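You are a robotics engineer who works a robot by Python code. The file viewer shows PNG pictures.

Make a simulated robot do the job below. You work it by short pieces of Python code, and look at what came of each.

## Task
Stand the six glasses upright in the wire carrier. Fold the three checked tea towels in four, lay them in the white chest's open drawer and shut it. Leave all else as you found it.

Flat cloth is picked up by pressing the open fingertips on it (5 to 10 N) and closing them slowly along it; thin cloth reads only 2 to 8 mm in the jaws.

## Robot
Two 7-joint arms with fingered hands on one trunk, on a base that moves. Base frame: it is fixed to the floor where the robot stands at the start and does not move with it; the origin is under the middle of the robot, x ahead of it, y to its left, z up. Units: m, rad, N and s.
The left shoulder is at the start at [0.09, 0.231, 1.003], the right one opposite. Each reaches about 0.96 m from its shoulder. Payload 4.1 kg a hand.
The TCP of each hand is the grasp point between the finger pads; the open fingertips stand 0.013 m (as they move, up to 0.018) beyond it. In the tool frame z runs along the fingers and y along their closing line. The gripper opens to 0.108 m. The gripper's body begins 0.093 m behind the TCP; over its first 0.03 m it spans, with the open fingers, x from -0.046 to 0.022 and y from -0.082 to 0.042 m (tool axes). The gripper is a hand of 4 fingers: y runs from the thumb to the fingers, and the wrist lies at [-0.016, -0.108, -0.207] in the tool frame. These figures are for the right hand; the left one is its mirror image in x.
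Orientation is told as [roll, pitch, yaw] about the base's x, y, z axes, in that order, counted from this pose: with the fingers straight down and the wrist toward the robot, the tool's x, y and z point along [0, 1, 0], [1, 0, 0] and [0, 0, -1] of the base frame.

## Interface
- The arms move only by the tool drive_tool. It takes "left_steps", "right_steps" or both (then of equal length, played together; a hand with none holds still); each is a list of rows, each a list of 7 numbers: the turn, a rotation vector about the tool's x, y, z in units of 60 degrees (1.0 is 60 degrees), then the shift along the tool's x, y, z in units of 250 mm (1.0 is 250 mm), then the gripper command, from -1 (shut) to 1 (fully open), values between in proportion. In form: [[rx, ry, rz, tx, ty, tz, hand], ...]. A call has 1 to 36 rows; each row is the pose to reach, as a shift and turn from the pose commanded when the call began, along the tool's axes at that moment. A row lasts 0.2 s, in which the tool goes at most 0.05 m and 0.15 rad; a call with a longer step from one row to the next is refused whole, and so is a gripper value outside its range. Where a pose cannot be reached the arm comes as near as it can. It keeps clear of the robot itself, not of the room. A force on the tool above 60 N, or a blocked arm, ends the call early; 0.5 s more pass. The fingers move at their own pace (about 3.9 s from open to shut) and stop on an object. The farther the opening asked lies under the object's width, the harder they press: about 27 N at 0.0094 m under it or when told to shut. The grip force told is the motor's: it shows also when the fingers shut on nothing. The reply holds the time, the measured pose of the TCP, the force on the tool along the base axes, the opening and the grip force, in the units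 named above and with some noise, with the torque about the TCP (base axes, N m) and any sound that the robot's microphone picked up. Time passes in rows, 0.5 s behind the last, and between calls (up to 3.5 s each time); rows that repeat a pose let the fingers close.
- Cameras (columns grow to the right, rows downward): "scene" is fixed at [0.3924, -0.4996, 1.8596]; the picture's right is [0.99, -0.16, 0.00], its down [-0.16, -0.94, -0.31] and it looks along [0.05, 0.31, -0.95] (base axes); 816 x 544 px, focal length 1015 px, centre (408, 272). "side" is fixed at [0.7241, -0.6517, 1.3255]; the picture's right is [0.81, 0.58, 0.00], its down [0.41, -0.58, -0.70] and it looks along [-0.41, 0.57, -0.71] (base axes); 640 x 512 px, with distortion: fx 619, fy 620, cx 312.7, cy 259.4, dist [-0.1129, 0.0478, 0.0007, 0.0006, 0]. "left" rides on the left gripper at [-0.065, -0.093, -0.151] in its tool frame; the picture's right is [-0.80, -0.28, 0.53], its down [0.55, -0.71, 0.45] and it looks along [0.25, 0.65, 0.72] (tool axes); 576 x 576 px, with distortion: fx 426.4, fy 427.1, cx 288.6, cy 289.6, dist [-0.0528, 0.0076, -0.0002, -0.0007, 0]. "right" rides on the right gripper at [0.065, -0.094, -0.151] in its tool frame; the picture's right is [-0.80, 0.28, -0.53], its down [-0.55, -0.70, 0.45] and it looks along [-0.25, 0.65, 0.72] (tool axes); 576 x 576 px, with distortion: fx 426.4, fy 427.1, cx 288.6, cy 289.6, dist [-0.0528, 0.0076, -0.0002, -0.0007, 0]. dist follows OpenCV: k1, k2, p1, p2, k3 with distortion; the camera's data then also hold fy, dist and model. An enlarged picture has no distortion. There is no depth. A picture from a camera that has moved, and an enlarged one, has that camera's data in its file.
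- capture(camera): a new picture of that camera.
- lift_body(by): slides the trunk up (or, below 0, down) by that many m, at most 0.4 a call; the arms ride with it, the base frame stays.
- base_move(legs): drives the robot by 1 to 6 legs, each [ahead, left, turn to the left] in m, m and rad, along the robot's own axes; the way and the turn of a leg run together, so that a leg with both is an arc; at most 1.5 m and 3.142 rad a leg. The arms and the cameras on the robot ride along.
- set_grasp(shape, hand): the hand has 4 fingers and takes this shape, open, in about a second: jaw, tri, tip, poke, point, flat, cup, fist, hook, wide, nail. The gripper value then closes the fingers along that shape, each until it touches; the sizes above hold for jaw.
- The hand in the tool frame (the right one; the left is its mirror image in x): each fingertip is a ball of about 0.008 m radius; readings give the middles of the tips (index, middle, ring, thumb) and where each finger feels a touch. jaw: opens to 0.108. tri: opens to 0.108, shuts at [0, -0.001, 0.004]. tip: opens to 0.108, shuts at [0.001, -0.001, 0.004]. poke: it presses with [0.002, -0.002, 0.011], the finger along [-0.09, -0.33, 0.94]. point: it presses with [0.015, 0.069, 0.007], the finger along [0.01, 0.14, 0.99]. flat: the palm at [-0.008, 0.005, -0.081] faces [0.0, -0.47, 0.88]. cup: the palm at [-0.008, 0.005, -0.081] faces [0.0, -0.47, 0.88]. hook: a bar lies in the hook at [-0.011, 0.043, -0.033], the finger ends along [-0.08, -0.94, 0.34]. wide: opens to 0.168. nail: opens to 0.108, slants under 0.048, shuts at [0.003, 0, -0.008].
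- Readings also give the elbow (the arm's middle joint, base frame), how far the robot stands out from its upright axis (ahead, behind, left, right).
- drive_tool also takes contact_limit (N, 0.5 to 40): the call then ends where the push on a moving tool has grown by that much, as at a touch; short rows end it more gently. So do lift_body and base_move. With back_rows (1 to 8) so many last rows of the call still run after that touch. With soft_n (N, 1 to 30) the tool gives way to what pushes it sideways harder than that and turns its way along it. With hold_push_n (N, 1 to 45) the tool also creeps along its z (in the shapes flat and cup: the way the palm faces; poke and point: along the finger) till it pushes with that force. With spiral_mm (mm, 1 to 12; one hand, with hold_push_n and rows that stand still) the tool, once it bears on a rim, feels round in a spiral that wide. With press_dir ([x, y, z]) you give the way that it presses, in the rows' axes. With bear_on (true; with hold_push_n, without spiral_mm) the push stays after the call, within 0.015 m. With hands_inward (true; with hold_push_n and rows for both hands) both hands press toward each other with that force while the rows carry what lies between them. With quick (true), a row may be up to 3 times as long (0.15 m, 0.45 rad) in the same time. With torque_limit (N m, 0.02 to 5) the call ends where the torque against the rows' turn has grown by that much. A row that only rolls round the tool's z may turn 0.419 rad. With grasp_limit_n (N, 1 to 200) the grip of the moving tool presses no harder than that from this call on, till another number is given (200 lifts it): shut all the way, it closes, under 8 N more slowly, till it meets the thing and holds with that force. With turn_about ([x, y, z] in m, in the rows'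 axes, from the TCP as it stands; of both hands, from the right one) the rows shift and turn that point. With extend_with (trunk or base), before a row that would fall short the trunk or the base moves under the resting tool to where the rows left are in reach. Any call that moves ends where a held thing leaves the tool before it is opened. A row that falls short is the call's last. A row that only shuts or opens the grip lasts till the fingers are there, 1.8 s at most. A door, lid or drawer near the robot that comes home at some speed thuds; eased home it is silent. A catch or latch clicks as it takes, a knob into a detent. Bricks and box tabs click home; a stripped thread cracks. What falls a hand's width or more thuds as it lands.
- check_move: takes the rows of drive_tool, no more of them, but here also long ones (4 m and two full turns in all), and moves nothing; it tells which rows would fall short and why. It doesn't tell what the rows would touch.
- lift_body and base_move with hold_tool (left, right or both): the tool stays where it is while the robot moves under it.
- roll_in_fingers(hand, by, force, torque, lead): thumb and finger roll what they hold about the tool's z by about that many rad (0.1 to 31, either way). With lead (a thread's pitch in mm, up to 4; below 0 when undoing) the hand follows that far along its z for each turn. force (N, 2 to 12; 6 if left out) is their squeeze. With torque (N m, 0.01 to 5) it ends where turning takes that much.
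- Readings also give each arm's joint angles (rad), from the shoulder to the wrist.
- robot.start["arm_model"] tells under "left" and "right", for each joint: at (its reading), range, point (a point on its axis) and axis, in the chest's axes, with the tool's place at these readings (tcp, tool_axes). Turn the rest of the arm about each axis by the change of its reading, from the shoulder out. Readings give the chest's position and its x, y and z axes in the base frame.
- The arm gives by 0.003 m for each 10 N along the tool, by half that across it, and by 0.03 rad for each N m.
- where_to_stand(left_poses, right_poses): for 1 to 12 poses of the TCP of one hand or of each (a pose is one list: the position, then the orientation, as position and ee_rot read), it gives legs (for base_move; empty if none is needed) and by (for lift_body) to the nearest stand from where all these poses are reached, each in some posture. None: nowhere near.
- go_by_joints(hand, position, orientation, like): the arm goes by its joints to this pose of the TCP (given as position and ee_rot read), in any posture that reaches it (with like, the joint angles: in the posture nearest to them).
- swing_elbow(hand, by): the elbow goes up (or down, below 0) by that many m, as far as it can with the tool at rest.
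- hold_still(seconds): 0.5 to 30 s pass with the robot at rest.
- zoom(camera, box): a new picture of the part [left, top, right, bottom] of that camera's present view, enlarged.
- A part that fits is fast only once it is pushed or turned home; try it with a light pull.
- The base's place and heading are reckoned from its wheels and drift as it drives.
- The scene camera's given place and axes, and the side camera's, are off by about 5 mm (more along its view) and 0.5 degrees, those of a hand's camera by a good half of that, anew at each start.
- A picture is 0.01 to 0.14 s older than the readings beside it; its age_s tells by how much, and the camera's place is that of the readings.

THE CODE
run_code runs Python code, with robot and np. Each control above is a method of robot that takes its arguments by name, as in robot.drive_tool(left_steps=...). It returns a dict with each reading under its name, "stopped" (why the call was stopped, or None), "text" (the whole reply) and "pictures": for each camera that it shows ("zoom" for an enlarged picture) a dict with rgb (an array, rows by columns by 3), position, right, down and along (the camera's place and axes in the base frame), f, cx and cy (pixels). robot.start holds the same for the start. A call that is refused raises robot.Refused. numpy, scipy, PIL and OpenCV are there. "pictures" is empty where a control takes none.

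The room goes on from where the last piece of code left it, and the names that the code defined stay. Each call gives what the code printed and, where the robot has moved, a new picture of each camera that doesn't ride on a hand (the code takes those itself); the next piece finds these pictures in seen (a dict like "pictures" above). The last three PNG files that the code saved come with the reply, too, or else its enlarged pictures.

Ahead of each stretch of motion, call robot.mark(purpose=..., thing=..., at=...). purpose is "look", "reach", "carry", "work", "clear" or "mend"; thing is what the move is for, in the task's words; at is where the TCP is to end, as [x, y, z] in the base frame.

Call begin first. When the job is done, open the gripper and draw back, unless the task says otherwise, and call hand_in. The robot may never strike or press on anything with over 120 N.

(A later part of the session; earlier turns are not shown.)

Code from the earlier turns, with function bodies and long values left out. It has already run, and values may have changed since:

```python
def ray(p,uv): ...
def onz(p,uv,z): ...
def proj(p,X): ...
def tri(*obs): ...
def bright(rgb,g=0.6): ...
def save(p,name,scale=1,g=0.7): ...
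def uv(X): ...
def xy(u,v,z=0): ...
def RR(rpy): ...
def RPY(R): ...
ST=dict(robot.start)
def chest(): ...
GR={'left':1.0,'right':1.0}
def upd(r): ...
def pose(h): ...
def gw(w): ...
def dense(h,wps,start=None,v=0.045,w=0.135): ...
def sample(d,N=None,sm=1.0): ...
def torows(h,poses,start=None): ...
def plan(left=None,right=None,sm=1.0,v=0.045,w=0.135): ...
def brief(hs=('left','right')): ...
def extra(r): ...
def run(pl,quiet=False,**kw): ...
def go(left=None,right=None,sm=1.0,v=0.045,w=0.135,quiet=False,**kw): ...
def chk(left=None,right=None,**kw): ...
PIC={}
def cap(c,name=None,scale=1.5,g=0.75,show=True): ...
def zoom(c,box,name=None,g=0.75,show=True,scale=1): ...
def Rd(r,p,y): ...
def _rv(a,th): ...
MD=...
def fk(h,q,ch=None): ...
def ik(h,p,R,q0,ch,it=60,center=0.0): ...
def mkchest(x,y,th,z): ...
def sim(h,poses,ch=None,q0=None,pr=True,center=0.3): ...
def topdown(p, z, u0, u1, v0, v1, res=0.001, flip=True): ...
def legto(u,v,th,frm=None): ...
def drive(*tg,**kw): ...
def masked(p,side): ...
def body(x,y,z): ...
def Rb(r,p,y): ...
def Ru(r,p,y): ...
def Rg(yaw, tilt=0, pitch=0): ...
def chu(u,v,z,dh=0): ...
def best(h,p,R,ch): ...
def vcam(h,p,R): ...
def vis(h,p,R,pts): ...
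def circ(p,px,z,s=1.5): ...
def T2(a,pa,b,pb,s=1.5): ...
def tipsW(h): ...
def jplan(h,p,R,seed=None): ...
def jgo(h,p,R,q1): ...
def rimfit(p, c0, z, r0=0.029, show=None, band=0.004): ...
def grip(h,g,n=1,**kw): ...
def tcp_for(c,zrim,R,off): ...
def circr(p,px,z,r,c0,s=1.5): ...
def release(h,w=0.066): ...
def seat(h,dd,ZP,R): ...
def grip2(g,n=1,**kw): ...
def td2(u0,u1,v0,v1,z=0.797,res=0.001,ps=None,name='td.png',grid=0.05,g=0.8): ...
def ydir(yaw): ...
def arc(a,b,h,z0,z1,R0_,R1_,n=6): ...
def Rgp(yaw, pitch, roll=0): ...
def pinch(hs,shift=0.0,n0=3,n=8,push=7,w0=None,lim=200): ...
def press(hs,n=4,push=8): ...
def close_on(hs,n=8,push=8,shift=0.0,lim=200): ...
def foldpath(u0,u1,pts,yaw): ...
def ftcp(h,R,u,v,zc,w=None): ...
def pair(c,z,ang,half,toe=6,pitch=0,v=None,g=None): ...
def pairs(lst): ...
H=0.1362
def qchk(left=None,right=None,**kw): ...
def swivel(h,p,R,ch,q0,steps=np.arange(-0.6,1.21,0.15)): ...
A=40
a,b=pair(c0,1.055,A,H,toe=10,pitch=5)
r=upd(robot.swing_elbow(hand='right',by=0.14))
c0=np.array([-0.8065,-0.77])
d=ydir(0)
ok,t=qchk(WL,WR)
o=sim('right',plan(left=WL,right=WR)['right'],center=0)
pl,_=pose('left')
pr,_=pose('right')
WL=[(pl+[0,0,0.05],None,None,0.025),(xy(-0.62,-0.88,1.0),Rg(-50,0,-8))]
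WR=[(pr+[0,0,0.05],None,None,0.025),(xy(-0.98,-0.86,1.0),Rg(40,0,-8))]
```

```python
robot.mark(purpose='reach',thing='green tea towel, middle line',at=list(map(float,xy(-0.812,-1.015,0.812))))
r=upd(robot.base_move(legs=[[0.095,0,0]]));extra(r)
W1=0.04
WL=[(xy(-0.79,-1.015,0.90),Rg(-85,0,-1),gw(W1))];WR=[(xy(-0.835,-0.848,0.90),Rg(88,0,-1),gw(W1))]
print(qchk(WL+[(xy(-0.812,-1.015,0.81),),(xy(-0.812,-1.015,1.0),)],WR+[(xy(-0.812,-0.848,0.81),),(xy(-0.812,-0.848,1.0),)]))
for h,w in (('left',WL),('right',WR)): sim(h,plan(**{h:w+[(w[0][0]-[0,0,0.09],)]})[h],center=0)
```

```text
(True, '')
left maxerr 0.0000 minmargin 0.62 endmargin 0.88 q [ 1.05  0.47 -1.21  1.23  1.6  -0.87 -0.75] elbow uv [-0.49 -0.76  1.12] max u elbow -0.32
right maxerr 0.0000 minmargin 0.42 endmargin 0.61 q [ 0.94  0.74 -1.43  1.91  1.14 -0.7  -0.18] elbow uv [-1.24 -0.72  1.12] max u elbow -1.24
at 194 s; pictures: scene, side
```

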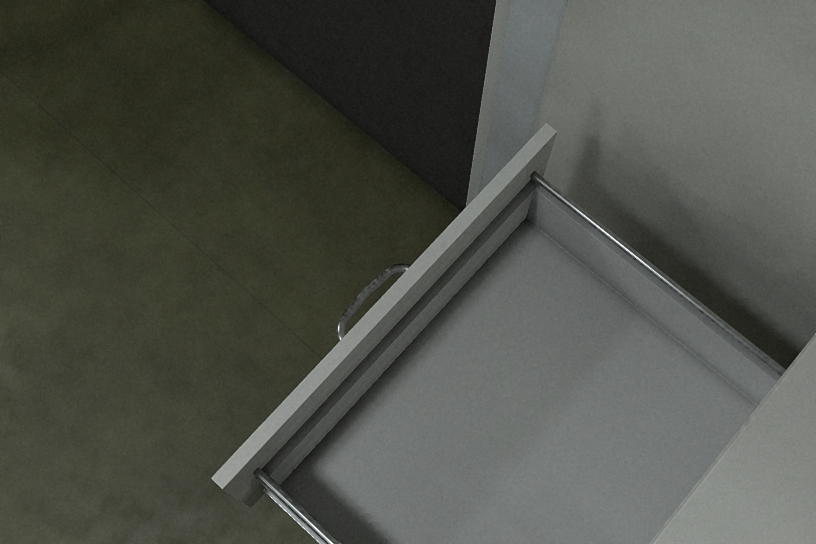

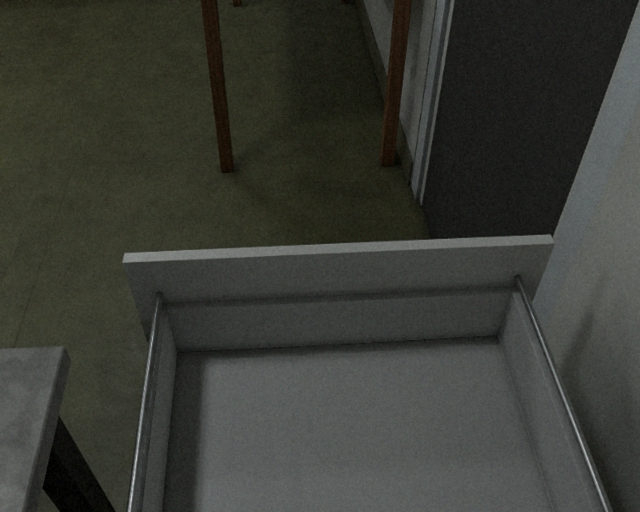

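```python
go(left=WL,right=WR);cap('left','l');cap('right','r')
td2(-1.05,-0.58,-1.1,-0.72,z=0.803,ps=[PIC['l'],PIC['r']],res=0.0007,grid=0.02)
```

```text
>> left joints allow a turn about the tool's z of: [0.873, -1.745]
  >> right joints allow a turn about the tool's z of: [1.745, -1.745]
t=195.8 stopped=None base=[-0.4227, -0.7712, -0.875] chestz=1.2737
 left: xyz=[0.0269, -1.285, 0.9011] uv=[-0.7904, -1.0136, 0.9011] rpy=[0.0, 0.016, -2.372] F=[0.9, 1.4, -0.6] w=0.0389 gf=0.0 q=[1.121, 0.585, -1.154, 1.431, 1.587, -0.958, -0.592] elbow=[-0.46, -0.76, 1.16]
 right: xyz=[-0.1133, -1.1838, 0.9009] uv=[-0.8352, -0.8466, 0.9009] rpy=[-0.002, 0.019, 0.651] F=[-0.4, -2.3, 0.7] w=0.0384 gf=0.2 q=[1.038, 0.819, -1.344, 2.077, 1.213, -0.817, -0.08] elbow=[-1.26, -0.73, 1.17]
at 196 s; pictures: scene, side, l.png, r.png, td.png
```

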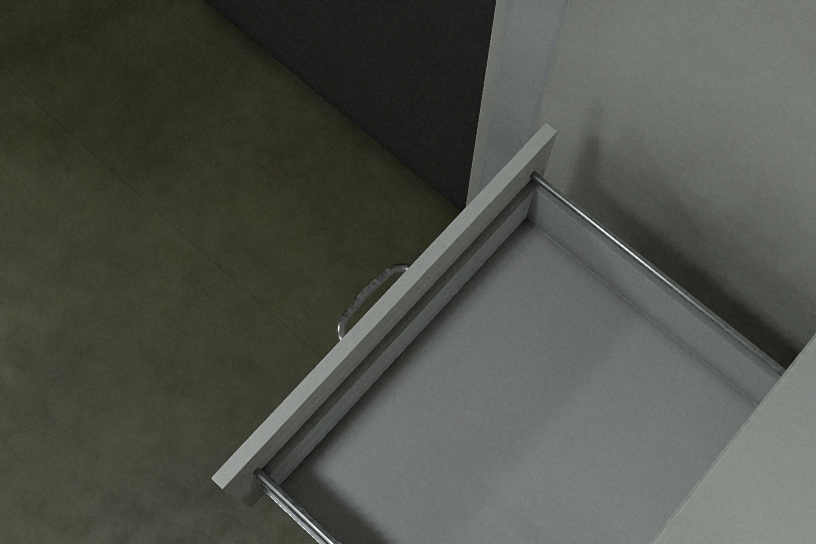

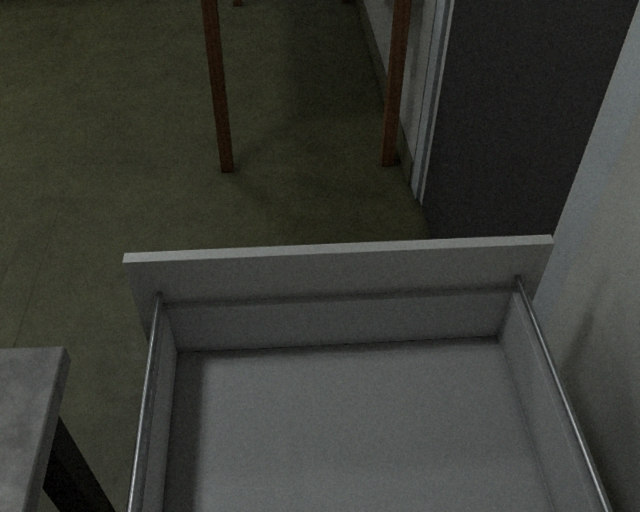

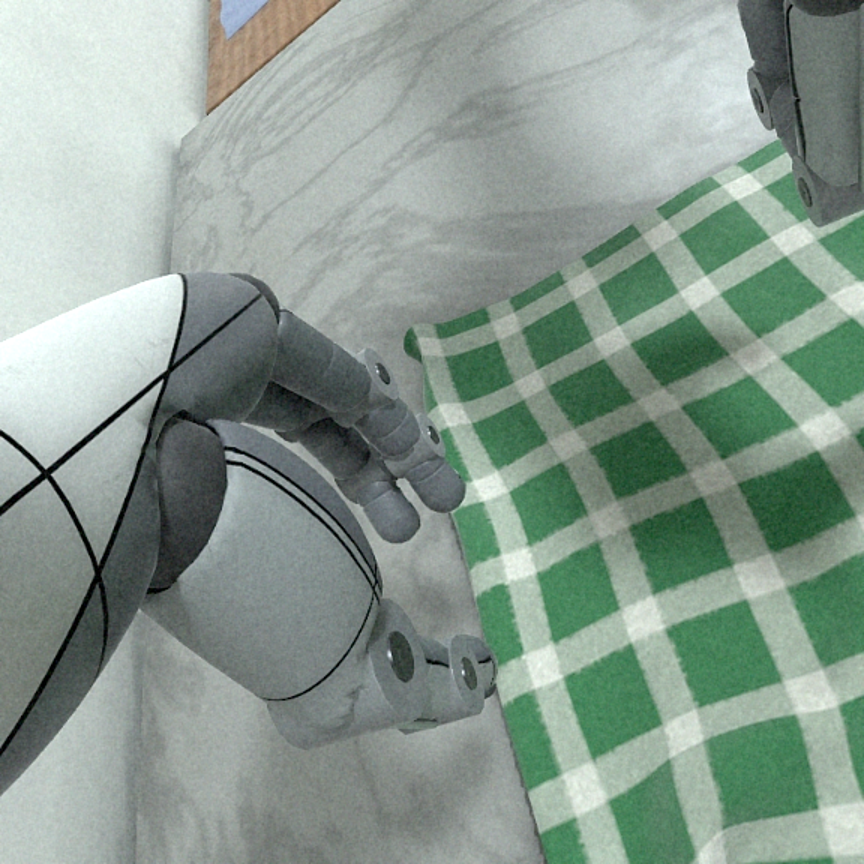

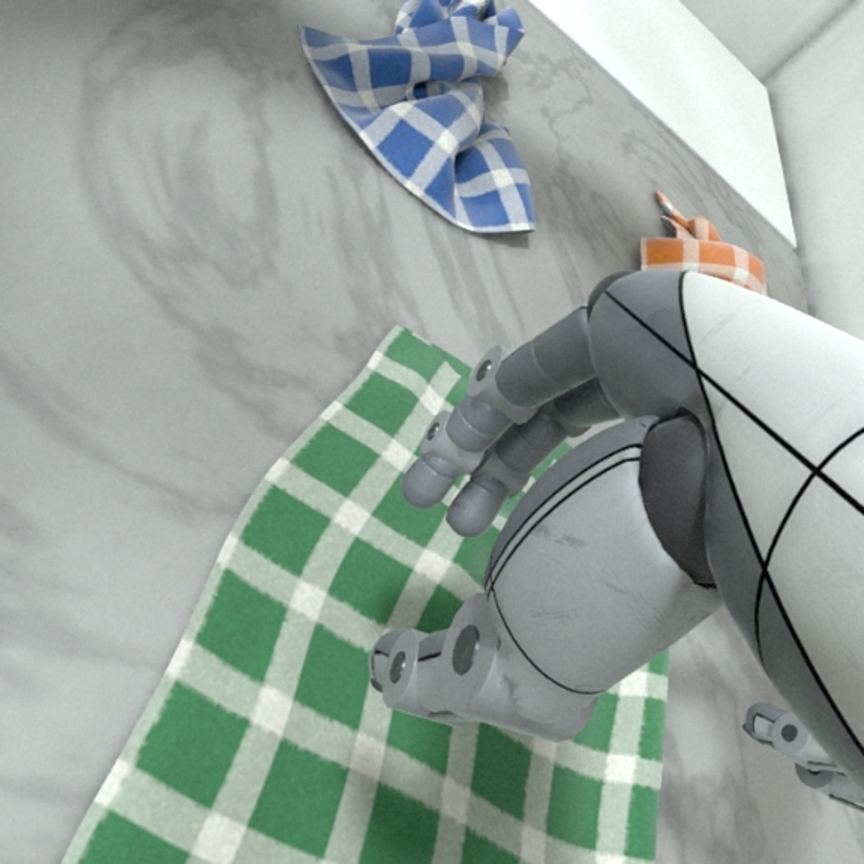

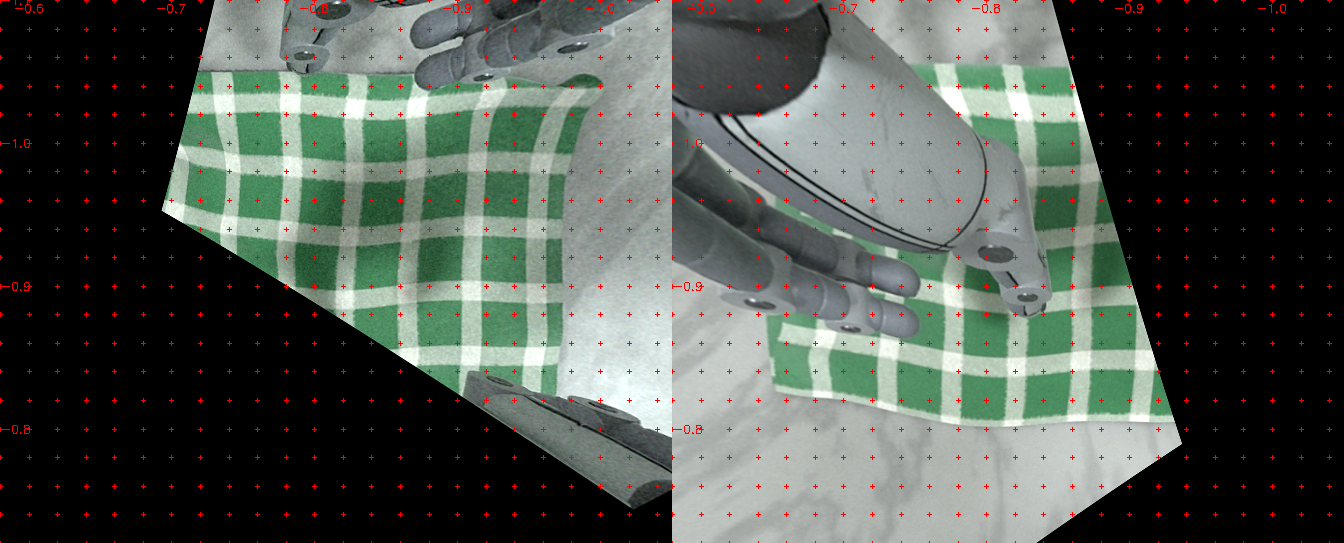

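```python
go(left=[(xy(-0.816,-1.013,0.835),Rg(-88,0,-1)),(xy(-0.816,-1.013,0.8125),None,None,0.012)],right=[(xy(-0.813,-0.848,0.835),Rg(88,0,-1)),(xy(-0.813,-0.848,0.8125),None,None,0.012)],v=0.03,quiet=True)
press(('left','right'),2,7)
close_on(('left','right'),push=7,n=9)
zoom('left',(200,240,460,500),'l',scale=1.5);zoom('right',(116,240,376,500),'r',scale=1.5)
```

```text
>> left joints allow a turn about the tool's z of: [0.524, -1.396]
  >> right joints allow a turn about the tool's z of: [2.269, -1.222]
  >> left_mean force: [0.64, 0.06, 5.76]
  >> right_mean force: [-3.08, -2.05, 7.29]
  >> left joints allow a turn about the tool's z of: [0.524, -1.396]
  >> right joints allow a turn about the tool's z of: [2.269, -1.222]
t=198.4 stopped=None base=[-0.4227, -0.7712, -0.875] chestz=1.2738
 left: xyz=[0.0065, -1.3016, 0.8143] uv=[-0.8167, -1.0135, 0.8143] rpy=[0.005, 0.016, -2.419] F=[1.4, 0.1, 6.7] w=0.0398 gf=0.0 q=[1.063, 0.421, -1.192, 1.19, 1.599, -0.899, -0.789] elbow=[-0.51, -0.76, 1.12]
 right: xyz=[-0.0949, -1.1713, 0.8148] uv=[-0.813, -0.8485, 0.8148] rpy=[-0.004, 0.012, 0.651] F=[-3.4, -2.3, 7.5] w=0.0389 gf=0.0 q=[0.946, 0.688, -1.419, 1.894, 1.11, -0.724, -0.136] elbow=[-1.22, -0.73, 1.12]
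[[-0.844, -1.0054, 0.8097], [-0.8438, -1.0235, 0.8099], [-0.809, -1.0398, 0.8749], [-0.7886, -1.0144, 0.8116]]
[[-0.7854, -0.8407, 0.8104], [-0.786, -0.8582, 0.8106], [-0.8197, -0.8741, 0.8746], [-0.8412, -0.8509, 0.8123]]
  >> left_mean force: [-0.55, -1.4, 4.47]
  >> right_mean force: [0.07, -1.21, 3.75]
  >> left joints allow a turn about the tool's z of: [0.524, -1.222]
  >> right joints allow a turn about the tool's z of: [2.269, -1.222]
  >> stopped in row 2 (left hand): the held thing left the tool; the commanded pose is now the measured one
t=199.9 stopped=stopped in row 2 (left hand): the held thing left the tool; the commanded pose is now the measured one base=[-0.4227, -0.7712, -0.875] chestz=1.2737
 left: xyz=[0.0063, -1.3025, 0.8144] uv=[-0.8174, -1.0141, 0.8144] rpy=[0.002, 0.012, -2.419] F=[0.7, 1.0, 3.3] w=0.0322 gf=0.1 q=[1.063, 0.421, -1.189, 1.19, 1.599, -0.901, -0.789] elbow=[-0.51, -0.76, 1.12]
 right: xyz=[-0.0939, -1.1711, 0.8138] uv=[-0.8121, -0.849, 0.8138] rpy=[-0.002, 0.017, 0.649] F=[-0.8, -0.9, 2.2] w=0.0206 gf=3.9 q=[0.948, 0.686, -1.419, 1.892, 1.108, -0.73, -0.133] elbow=[-1.22, -0.73, 1.12]
[[-0.0102, 0.0241, 0.004], [0.0089, 0.0239, 0.0043], [0.0268, -0.0076, -0.0604], [0.0024, -0.0237, 0.0026]]
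[[0.0094, 0.0154, 0.0034], [-0.0094, 0.0155, 0.0032], [-0.0273, -0.0057, -0.0679], [-0.0006, -0.0135, 0.002]]
at 200 s; pictures: scene, side, l.png, r.png
```

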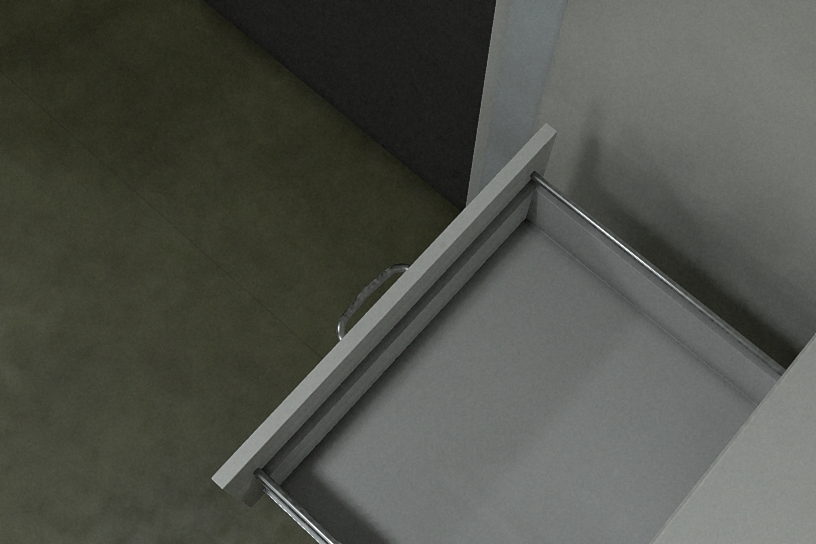

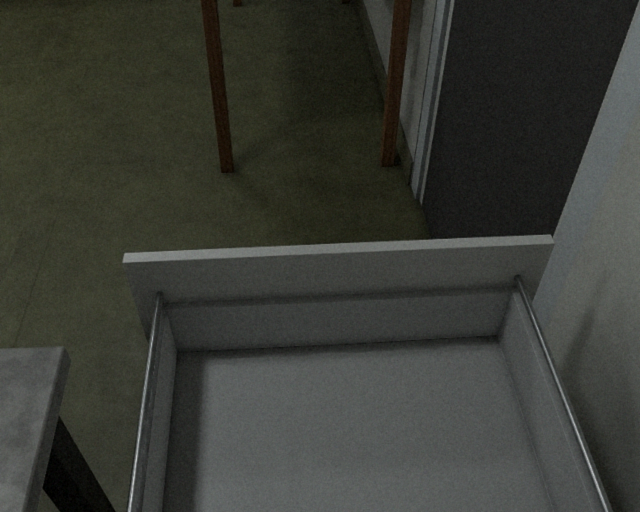

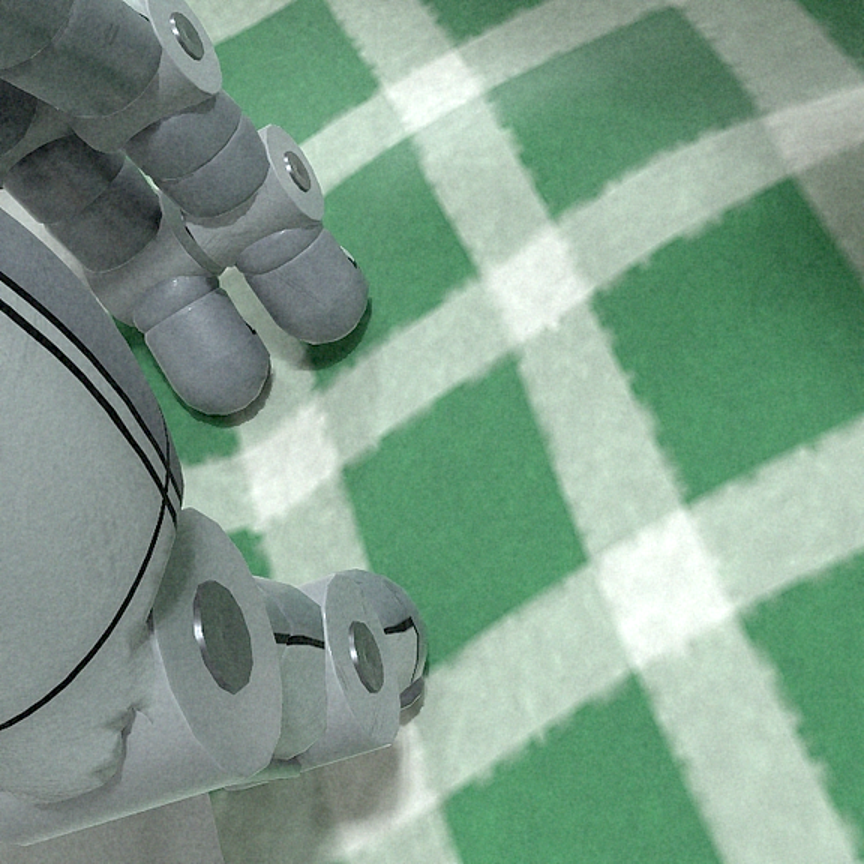

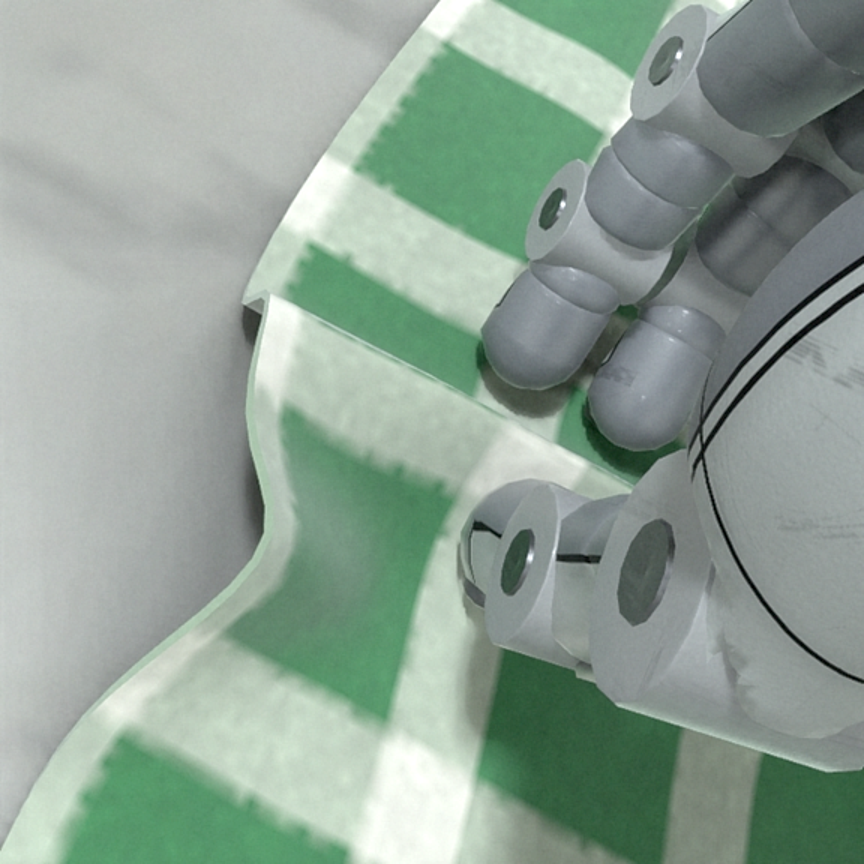

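```python
def close_on(hs,step=0.004,push=8,n0=2,lim=200,tries=3):
    for k in range(tries):
        args={};n=int(np.ceil(max(ST[h+'_width'] for h in hs)/step))
        for h in hs:
            g0=gw(ST[h+'_width']) if (k or GR[h]==-1) else GR[h]
            if ST[h+'_grip_force']>15: g0=-1
            rows=[[0,0,0,0,0,0,g0]]*n0+[[0,0,0,0,0,0,float(g0+(-1-g0)*j/n)] for j in range(1,n+1)]
            args[h+'_steps']=rows
        kw=dict(hold_push_n=push) if push else {}
        r=upd(robot.drive_tool(**args,grasp_limit_n=lim,**kw));extra(r)
        for h in hs: GR[h]=-1
        if not r['stopped']: break
        n0=2
    brief(hs)
    for h in hs: print(ST[h+'_fingertips'])
    return r
close_on(('left','right'),push=8,n0=2)
zoom('left',(200,240,460,500),'l',scale=1.5);zoom('right',(116,240,376,500),'r',scale=1.5)
```

```text
>> left_mean force: [-0.62, -0.34, 6.79]
  >> right_mean force: [0.69, 0.64, 7.43]
  >> left joints allow a turn about the tool's z of: [0.524, -1.222]
  >> right joints allow a turn about the tool's z of: [2.269, -1.222]
  >> stopped in row 9 (left hand): the held thing left the tool; the commanded pose is now the measured one
  >> left_mean force: [2.49, 0.83, 7.25]
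  >> right_mean force: [-0.1, -0.54, 7.91]
  >> left joints allow a turn about the tool's z of: [0.524, -1.222]
  >> right joints allow a turn about the tool's z of: [2.443, -1.222]
t=206.1 stopped=None base=[-0.4227, -0.7712, -0.875] chestz=1.2738
 left: xyz=[0.0066, -1.3044, 0.8137] uv=[-0.8183, -1.0158, 0.8137] rpy=[0.002, 0.012, -2.417] F=[2.5, 0.4, 7.7] w=0.0 gf=26.6 q=[1.063, 0.41, -1.182, 1.169, 1.604, -0.906, -0.803] elbow=[-0.51, -0.76, 1.12]
 right: xyz=[-0.0928, -1.1714, 0.8138] uv=[-0.8115, -0.8499, 0.8138] rpy=[-0.004, 0.01, 0.649] F=[-0.1, -0.8, 8.9] w=0.0 gf=27.2 q=[0.946, 0.682, -1.417, 1.887, 1.112, -0.723, -0.14] elbow=[-1.22, -0.73, 1.12]
[[-0.012, 0.0047, 0.0048], [0.0114, -0.0132, -0.004], [0.0277, -0.0052, -0.0709], [-0.0027, 0.0009, 0.0027]]
[[0.0129, 0.0049, 0.0035], [-0.0102, 0.0055, 0.0032], [-0.0273, -0.0035, -0.0705], [0.0017, -0.0037, 0.0018]]
at 206 s; pictures: scene, side, l.png, r.png
```

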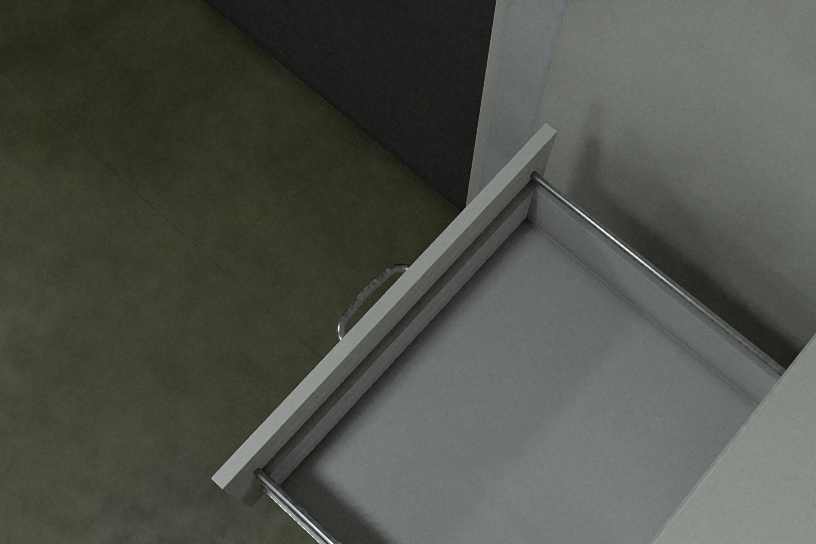

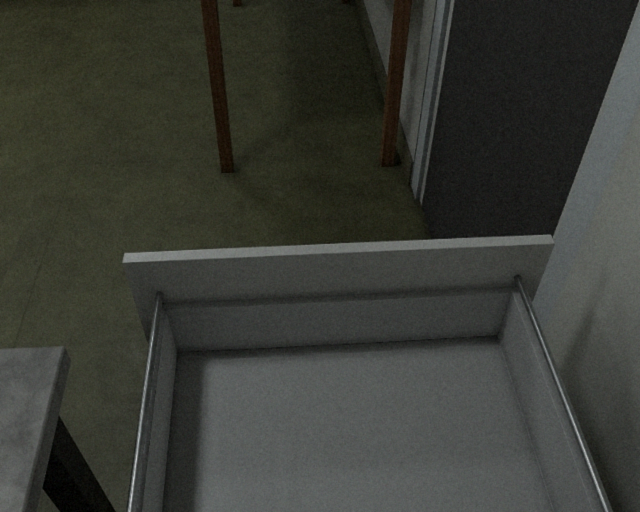

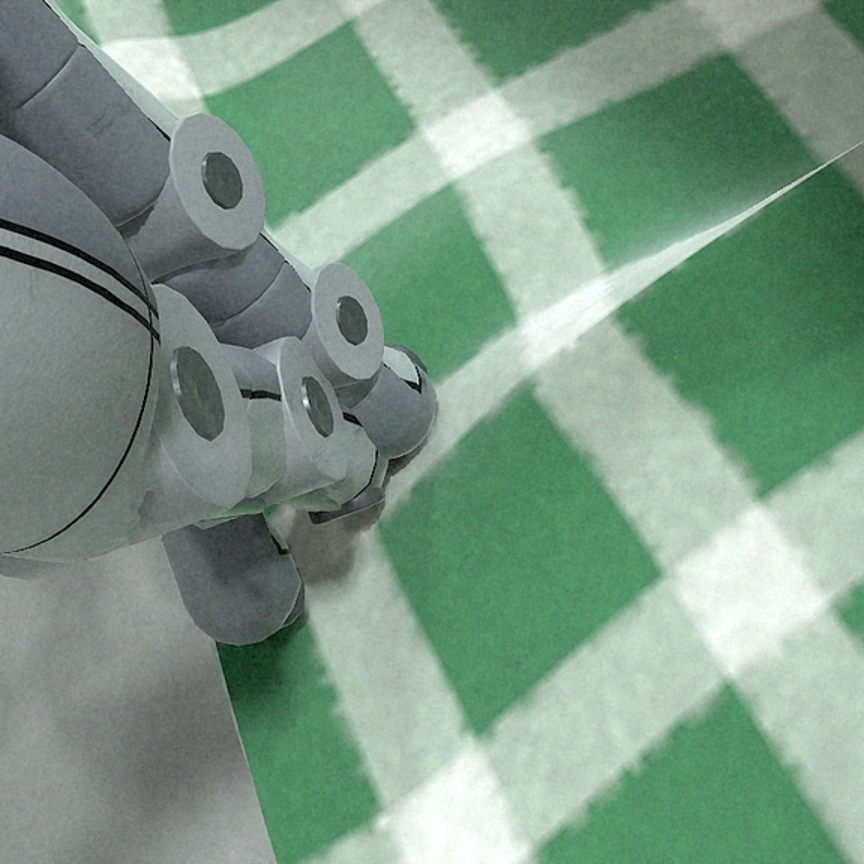

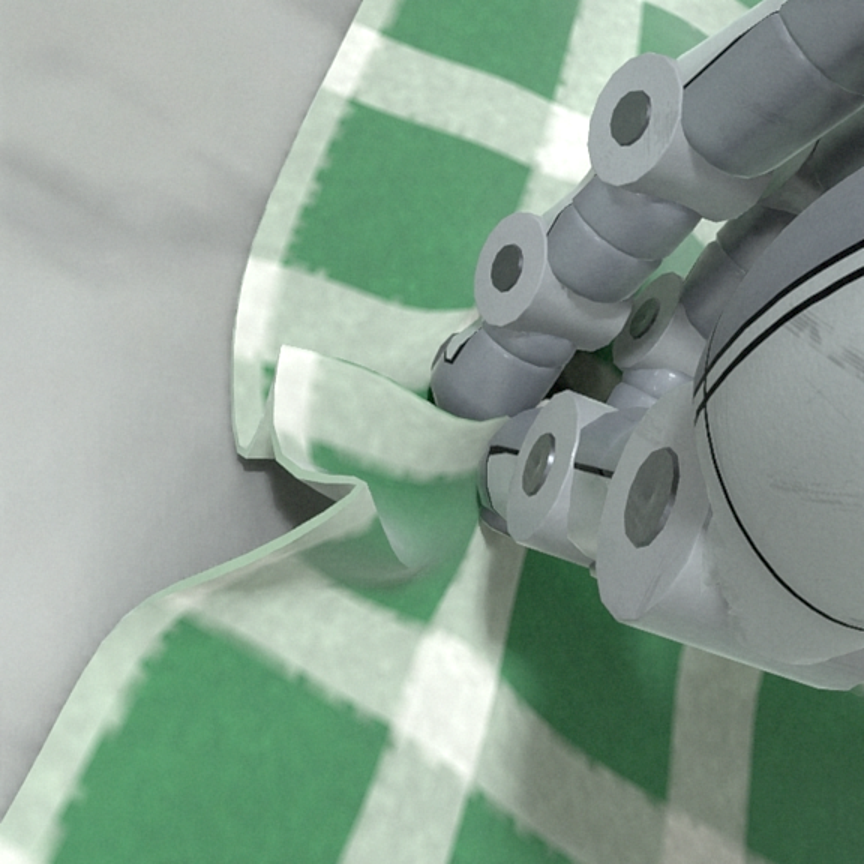

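```python
robot.mark(purpose='mend',thing='green tea towel, middle line',at=list(map(float,xy(-0.816,-1.005,0.812))))
pl,_=pose('left');pr,_=pose('right')
go(left=[(pl+[0,0,0.02],None,-1,0.015),(xy(-0.816,-1.005,0.85),Rg(-88,0,-1),gw(0.075),0.01,3)],right=[(pr+[0,0,0.035],None,None,0.01)])
cap('left','l');zoom('right',(0,150,400,576),'r',scale=1.5)
```

```text
>> left joints allow a turn about the tool's z of: [0.698, -1.222]
  >> right joints allow a turn about the tool's z of: [2.094, -1.222]
t=207.8 stopped=None base=[-0.4227, -0.7712, -0.875] chestz=1.2737
 left: xyz=[0.0011, -1.294, 0.8462] uv=[-0.816, -1.0042, 0.8462] rpy=[0.003, 0.014, -2.426] F=[-0.2, -0.8, -2.0] w=0.0271 gf=0.0 q=[1.077, 0.483, -1.182, 1.325, 1.569, -0.923, -0.693] elbow=[-0.49, -0.76, 1.13]
 right: xyz=[-0.093, -1.1706, 0.8454] uv=[-0.8111, -0.8491, 0.8454] rpy=[-0.002, 0.012, 0.649] F=[1.1, -0.9, -2.3] w=0.0 gf=27.1 q=[0.981, 0.714, -1.393, 1.955, 1.129, -0.764, -0.098] elbow=[-1.23, -0.73, 1.13]
at 208 s; pictures: scene, side, l.png, r.png
```

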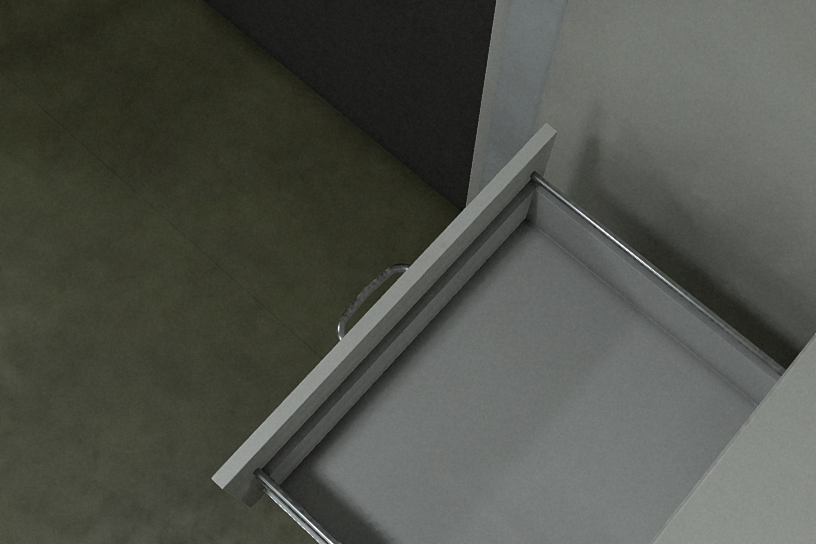

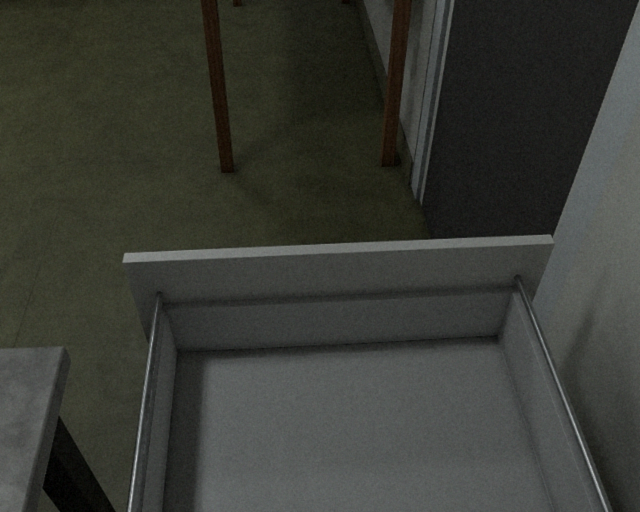

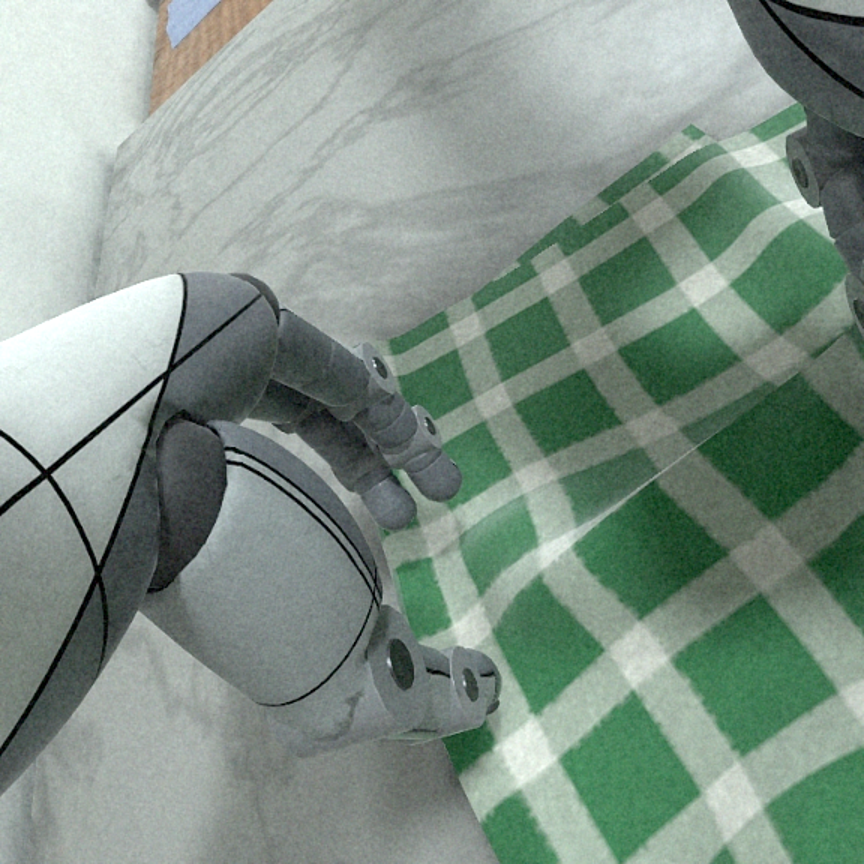

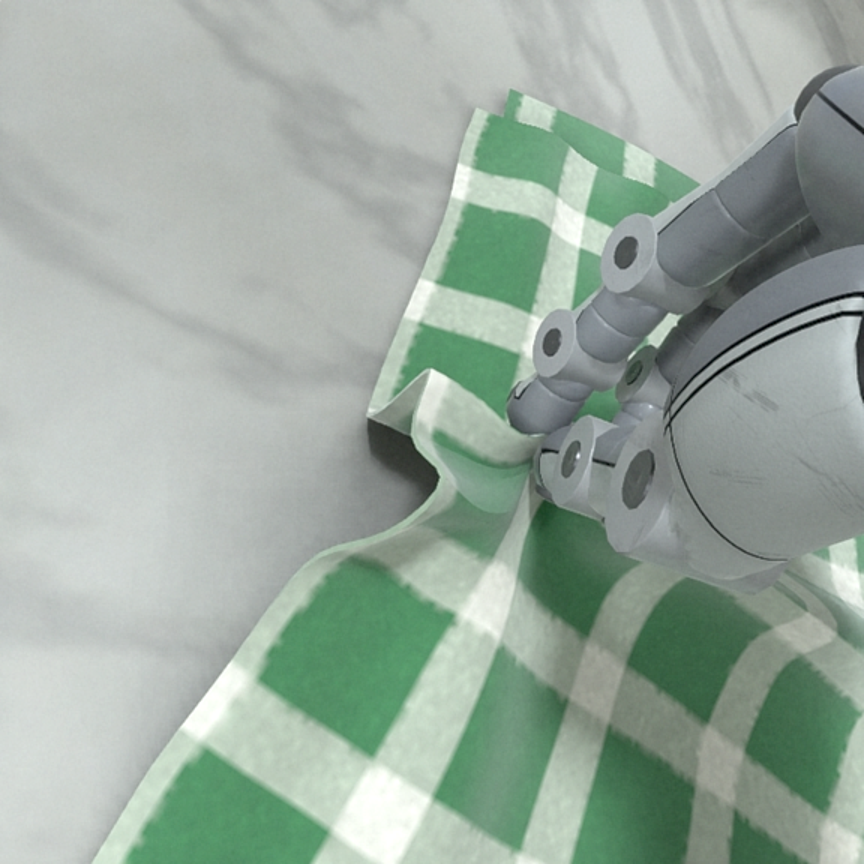

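```python
pr,_=pose('right')
go(right=[(np.r_[pr[:2],0.817],None,None,0.012),(np.r_[pr[:2],0.817],None,gw(0.075),None,1)],quiet=True,sm=0.01)
grip('right',gw(0.075),1)
go(right=[(xy(-0.813,-0.845,0.86),None,None,0.02)],left=[(xy(-0.816,-1.002,0.835),)])
cap('left','l');cap('right','r')
td2(-1.05,-0.58,-1.1,-0.72,z=0.803,ps=[PIC['l'],PIC['r']],res=0.0007,grid=0.02)
```

```text
>> right joints allow a turn about the tool's z of: [2.269, -1.222]
  >> left_mean force: [-0.19, -0.77, -1.96]
  >> right_mean force: [-0.31, 0.73, 1.85]
  >> right joints allow a turn about the tool's z of: [2.269, -1.222]
  >> left joints allow a turn about the tool's z of: [0.698, -1.222]
  >> right joints allow a turn about the tool's z of: [2.094, -1.222]
t=212.8 stopped=None base=[-0.4227, -0.7712, -0.875] chestz=1.2737
 left: xyz=[0.0001, -1.2914, 0.8354] uv=[-0.8152, -1.0016, 0.8354] rpy=[0.002, 0.014, -2.428] F=[0.0, 0.0, 0.4] w=0.0768 gf=0.1 q=[1.061, 0.476, -1.185, 1.314, 1.562, -0.915, -0.705] elbow=[-0.49, -0.76, 1.13]
 right: xyz=[-0.0972, -1.1683, 0.8599] uv=[-0.8129, -0.8447, 0.8599] rpy=[-0.004, 0.012, 0.649] F=[-0.4, 0.6, -1.7] w=0.0758 gf=0.1 q=[0.988, 0.733, -1.377, 1.995, 1.129, -0.785, -0.077] elbow=[-1.23, -0.73, 1.14]
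at 213 s; pictures: scene, side, l.png, r.png, td.png
```

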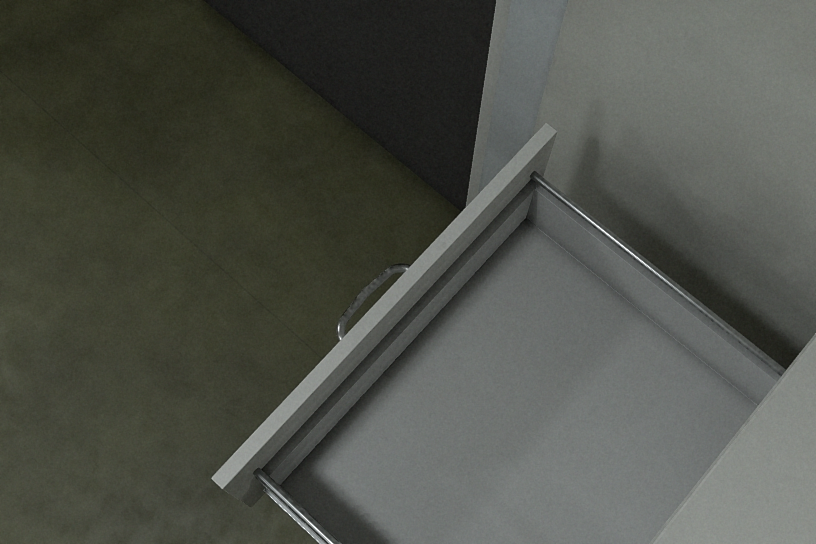

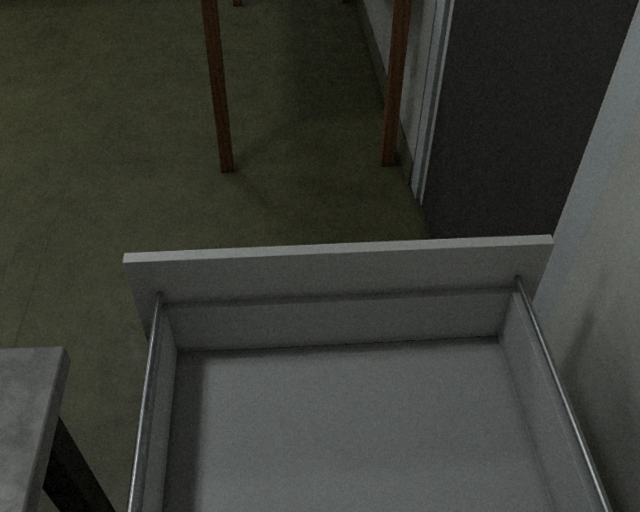

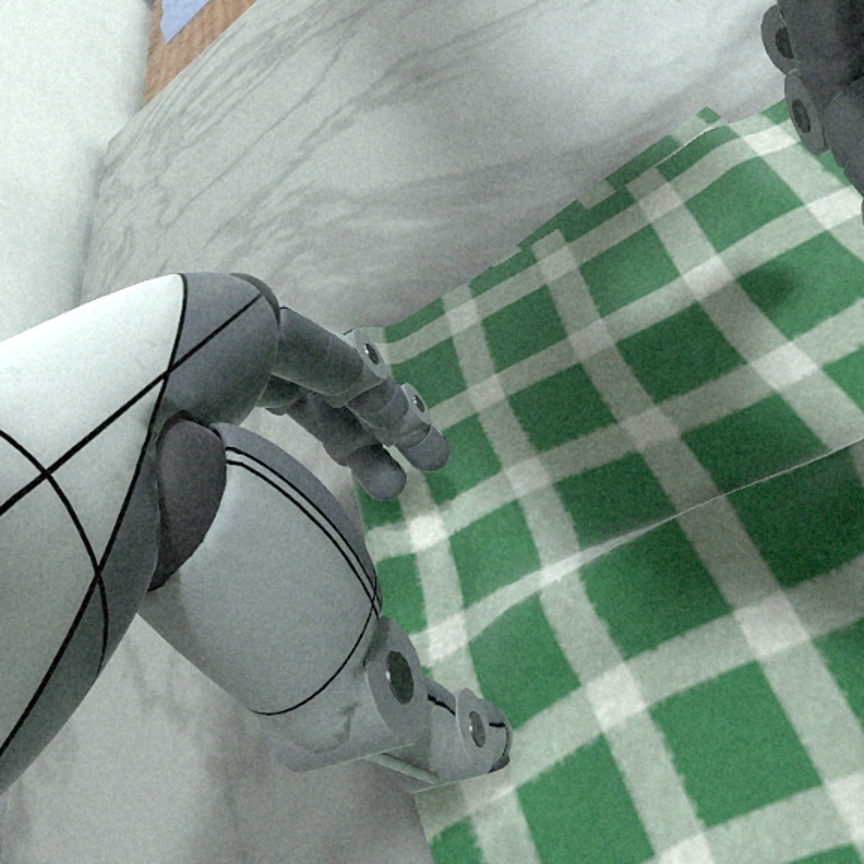

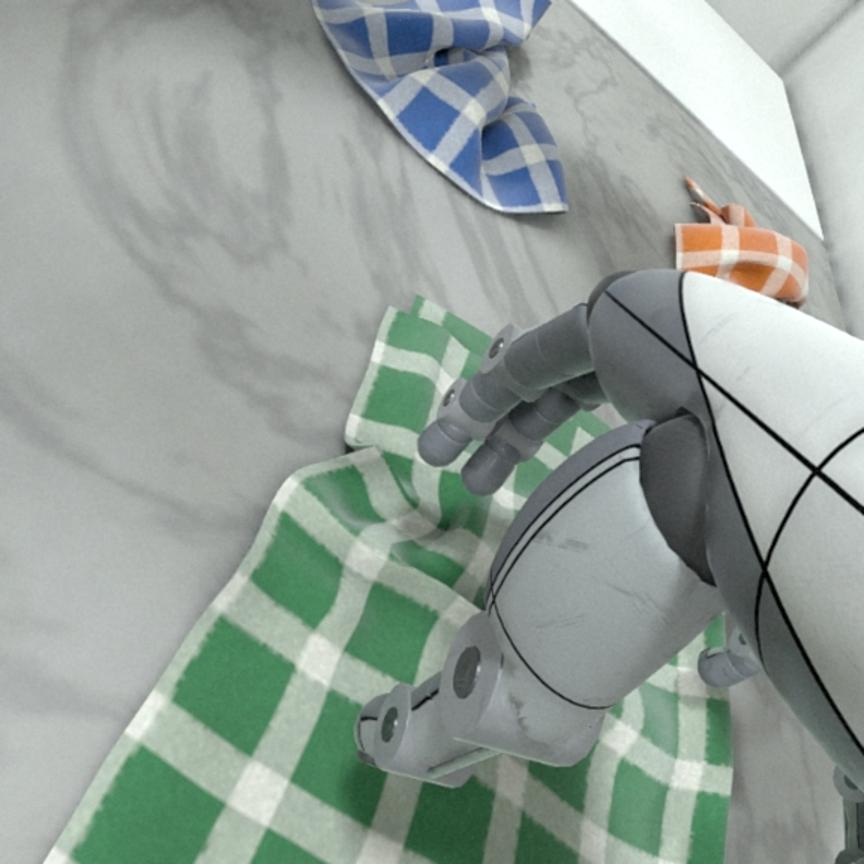

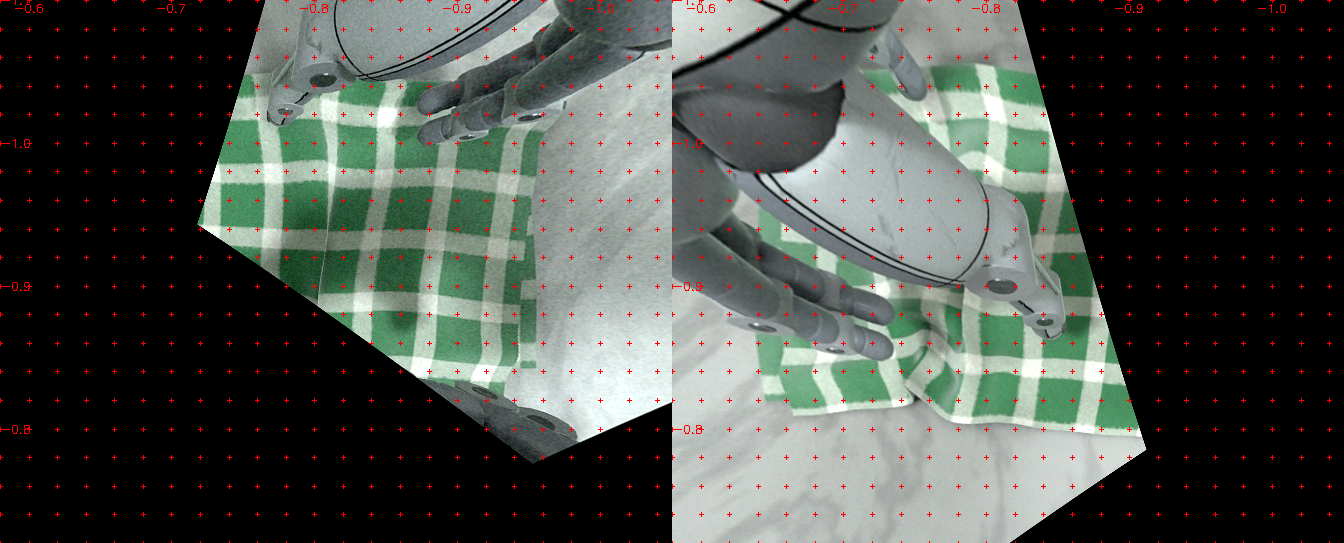

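```python
import inspect
pl=cap('left','l'); pr=cap('right','r')
```

```text
at 213 s; pictures: l.png, r.png
```

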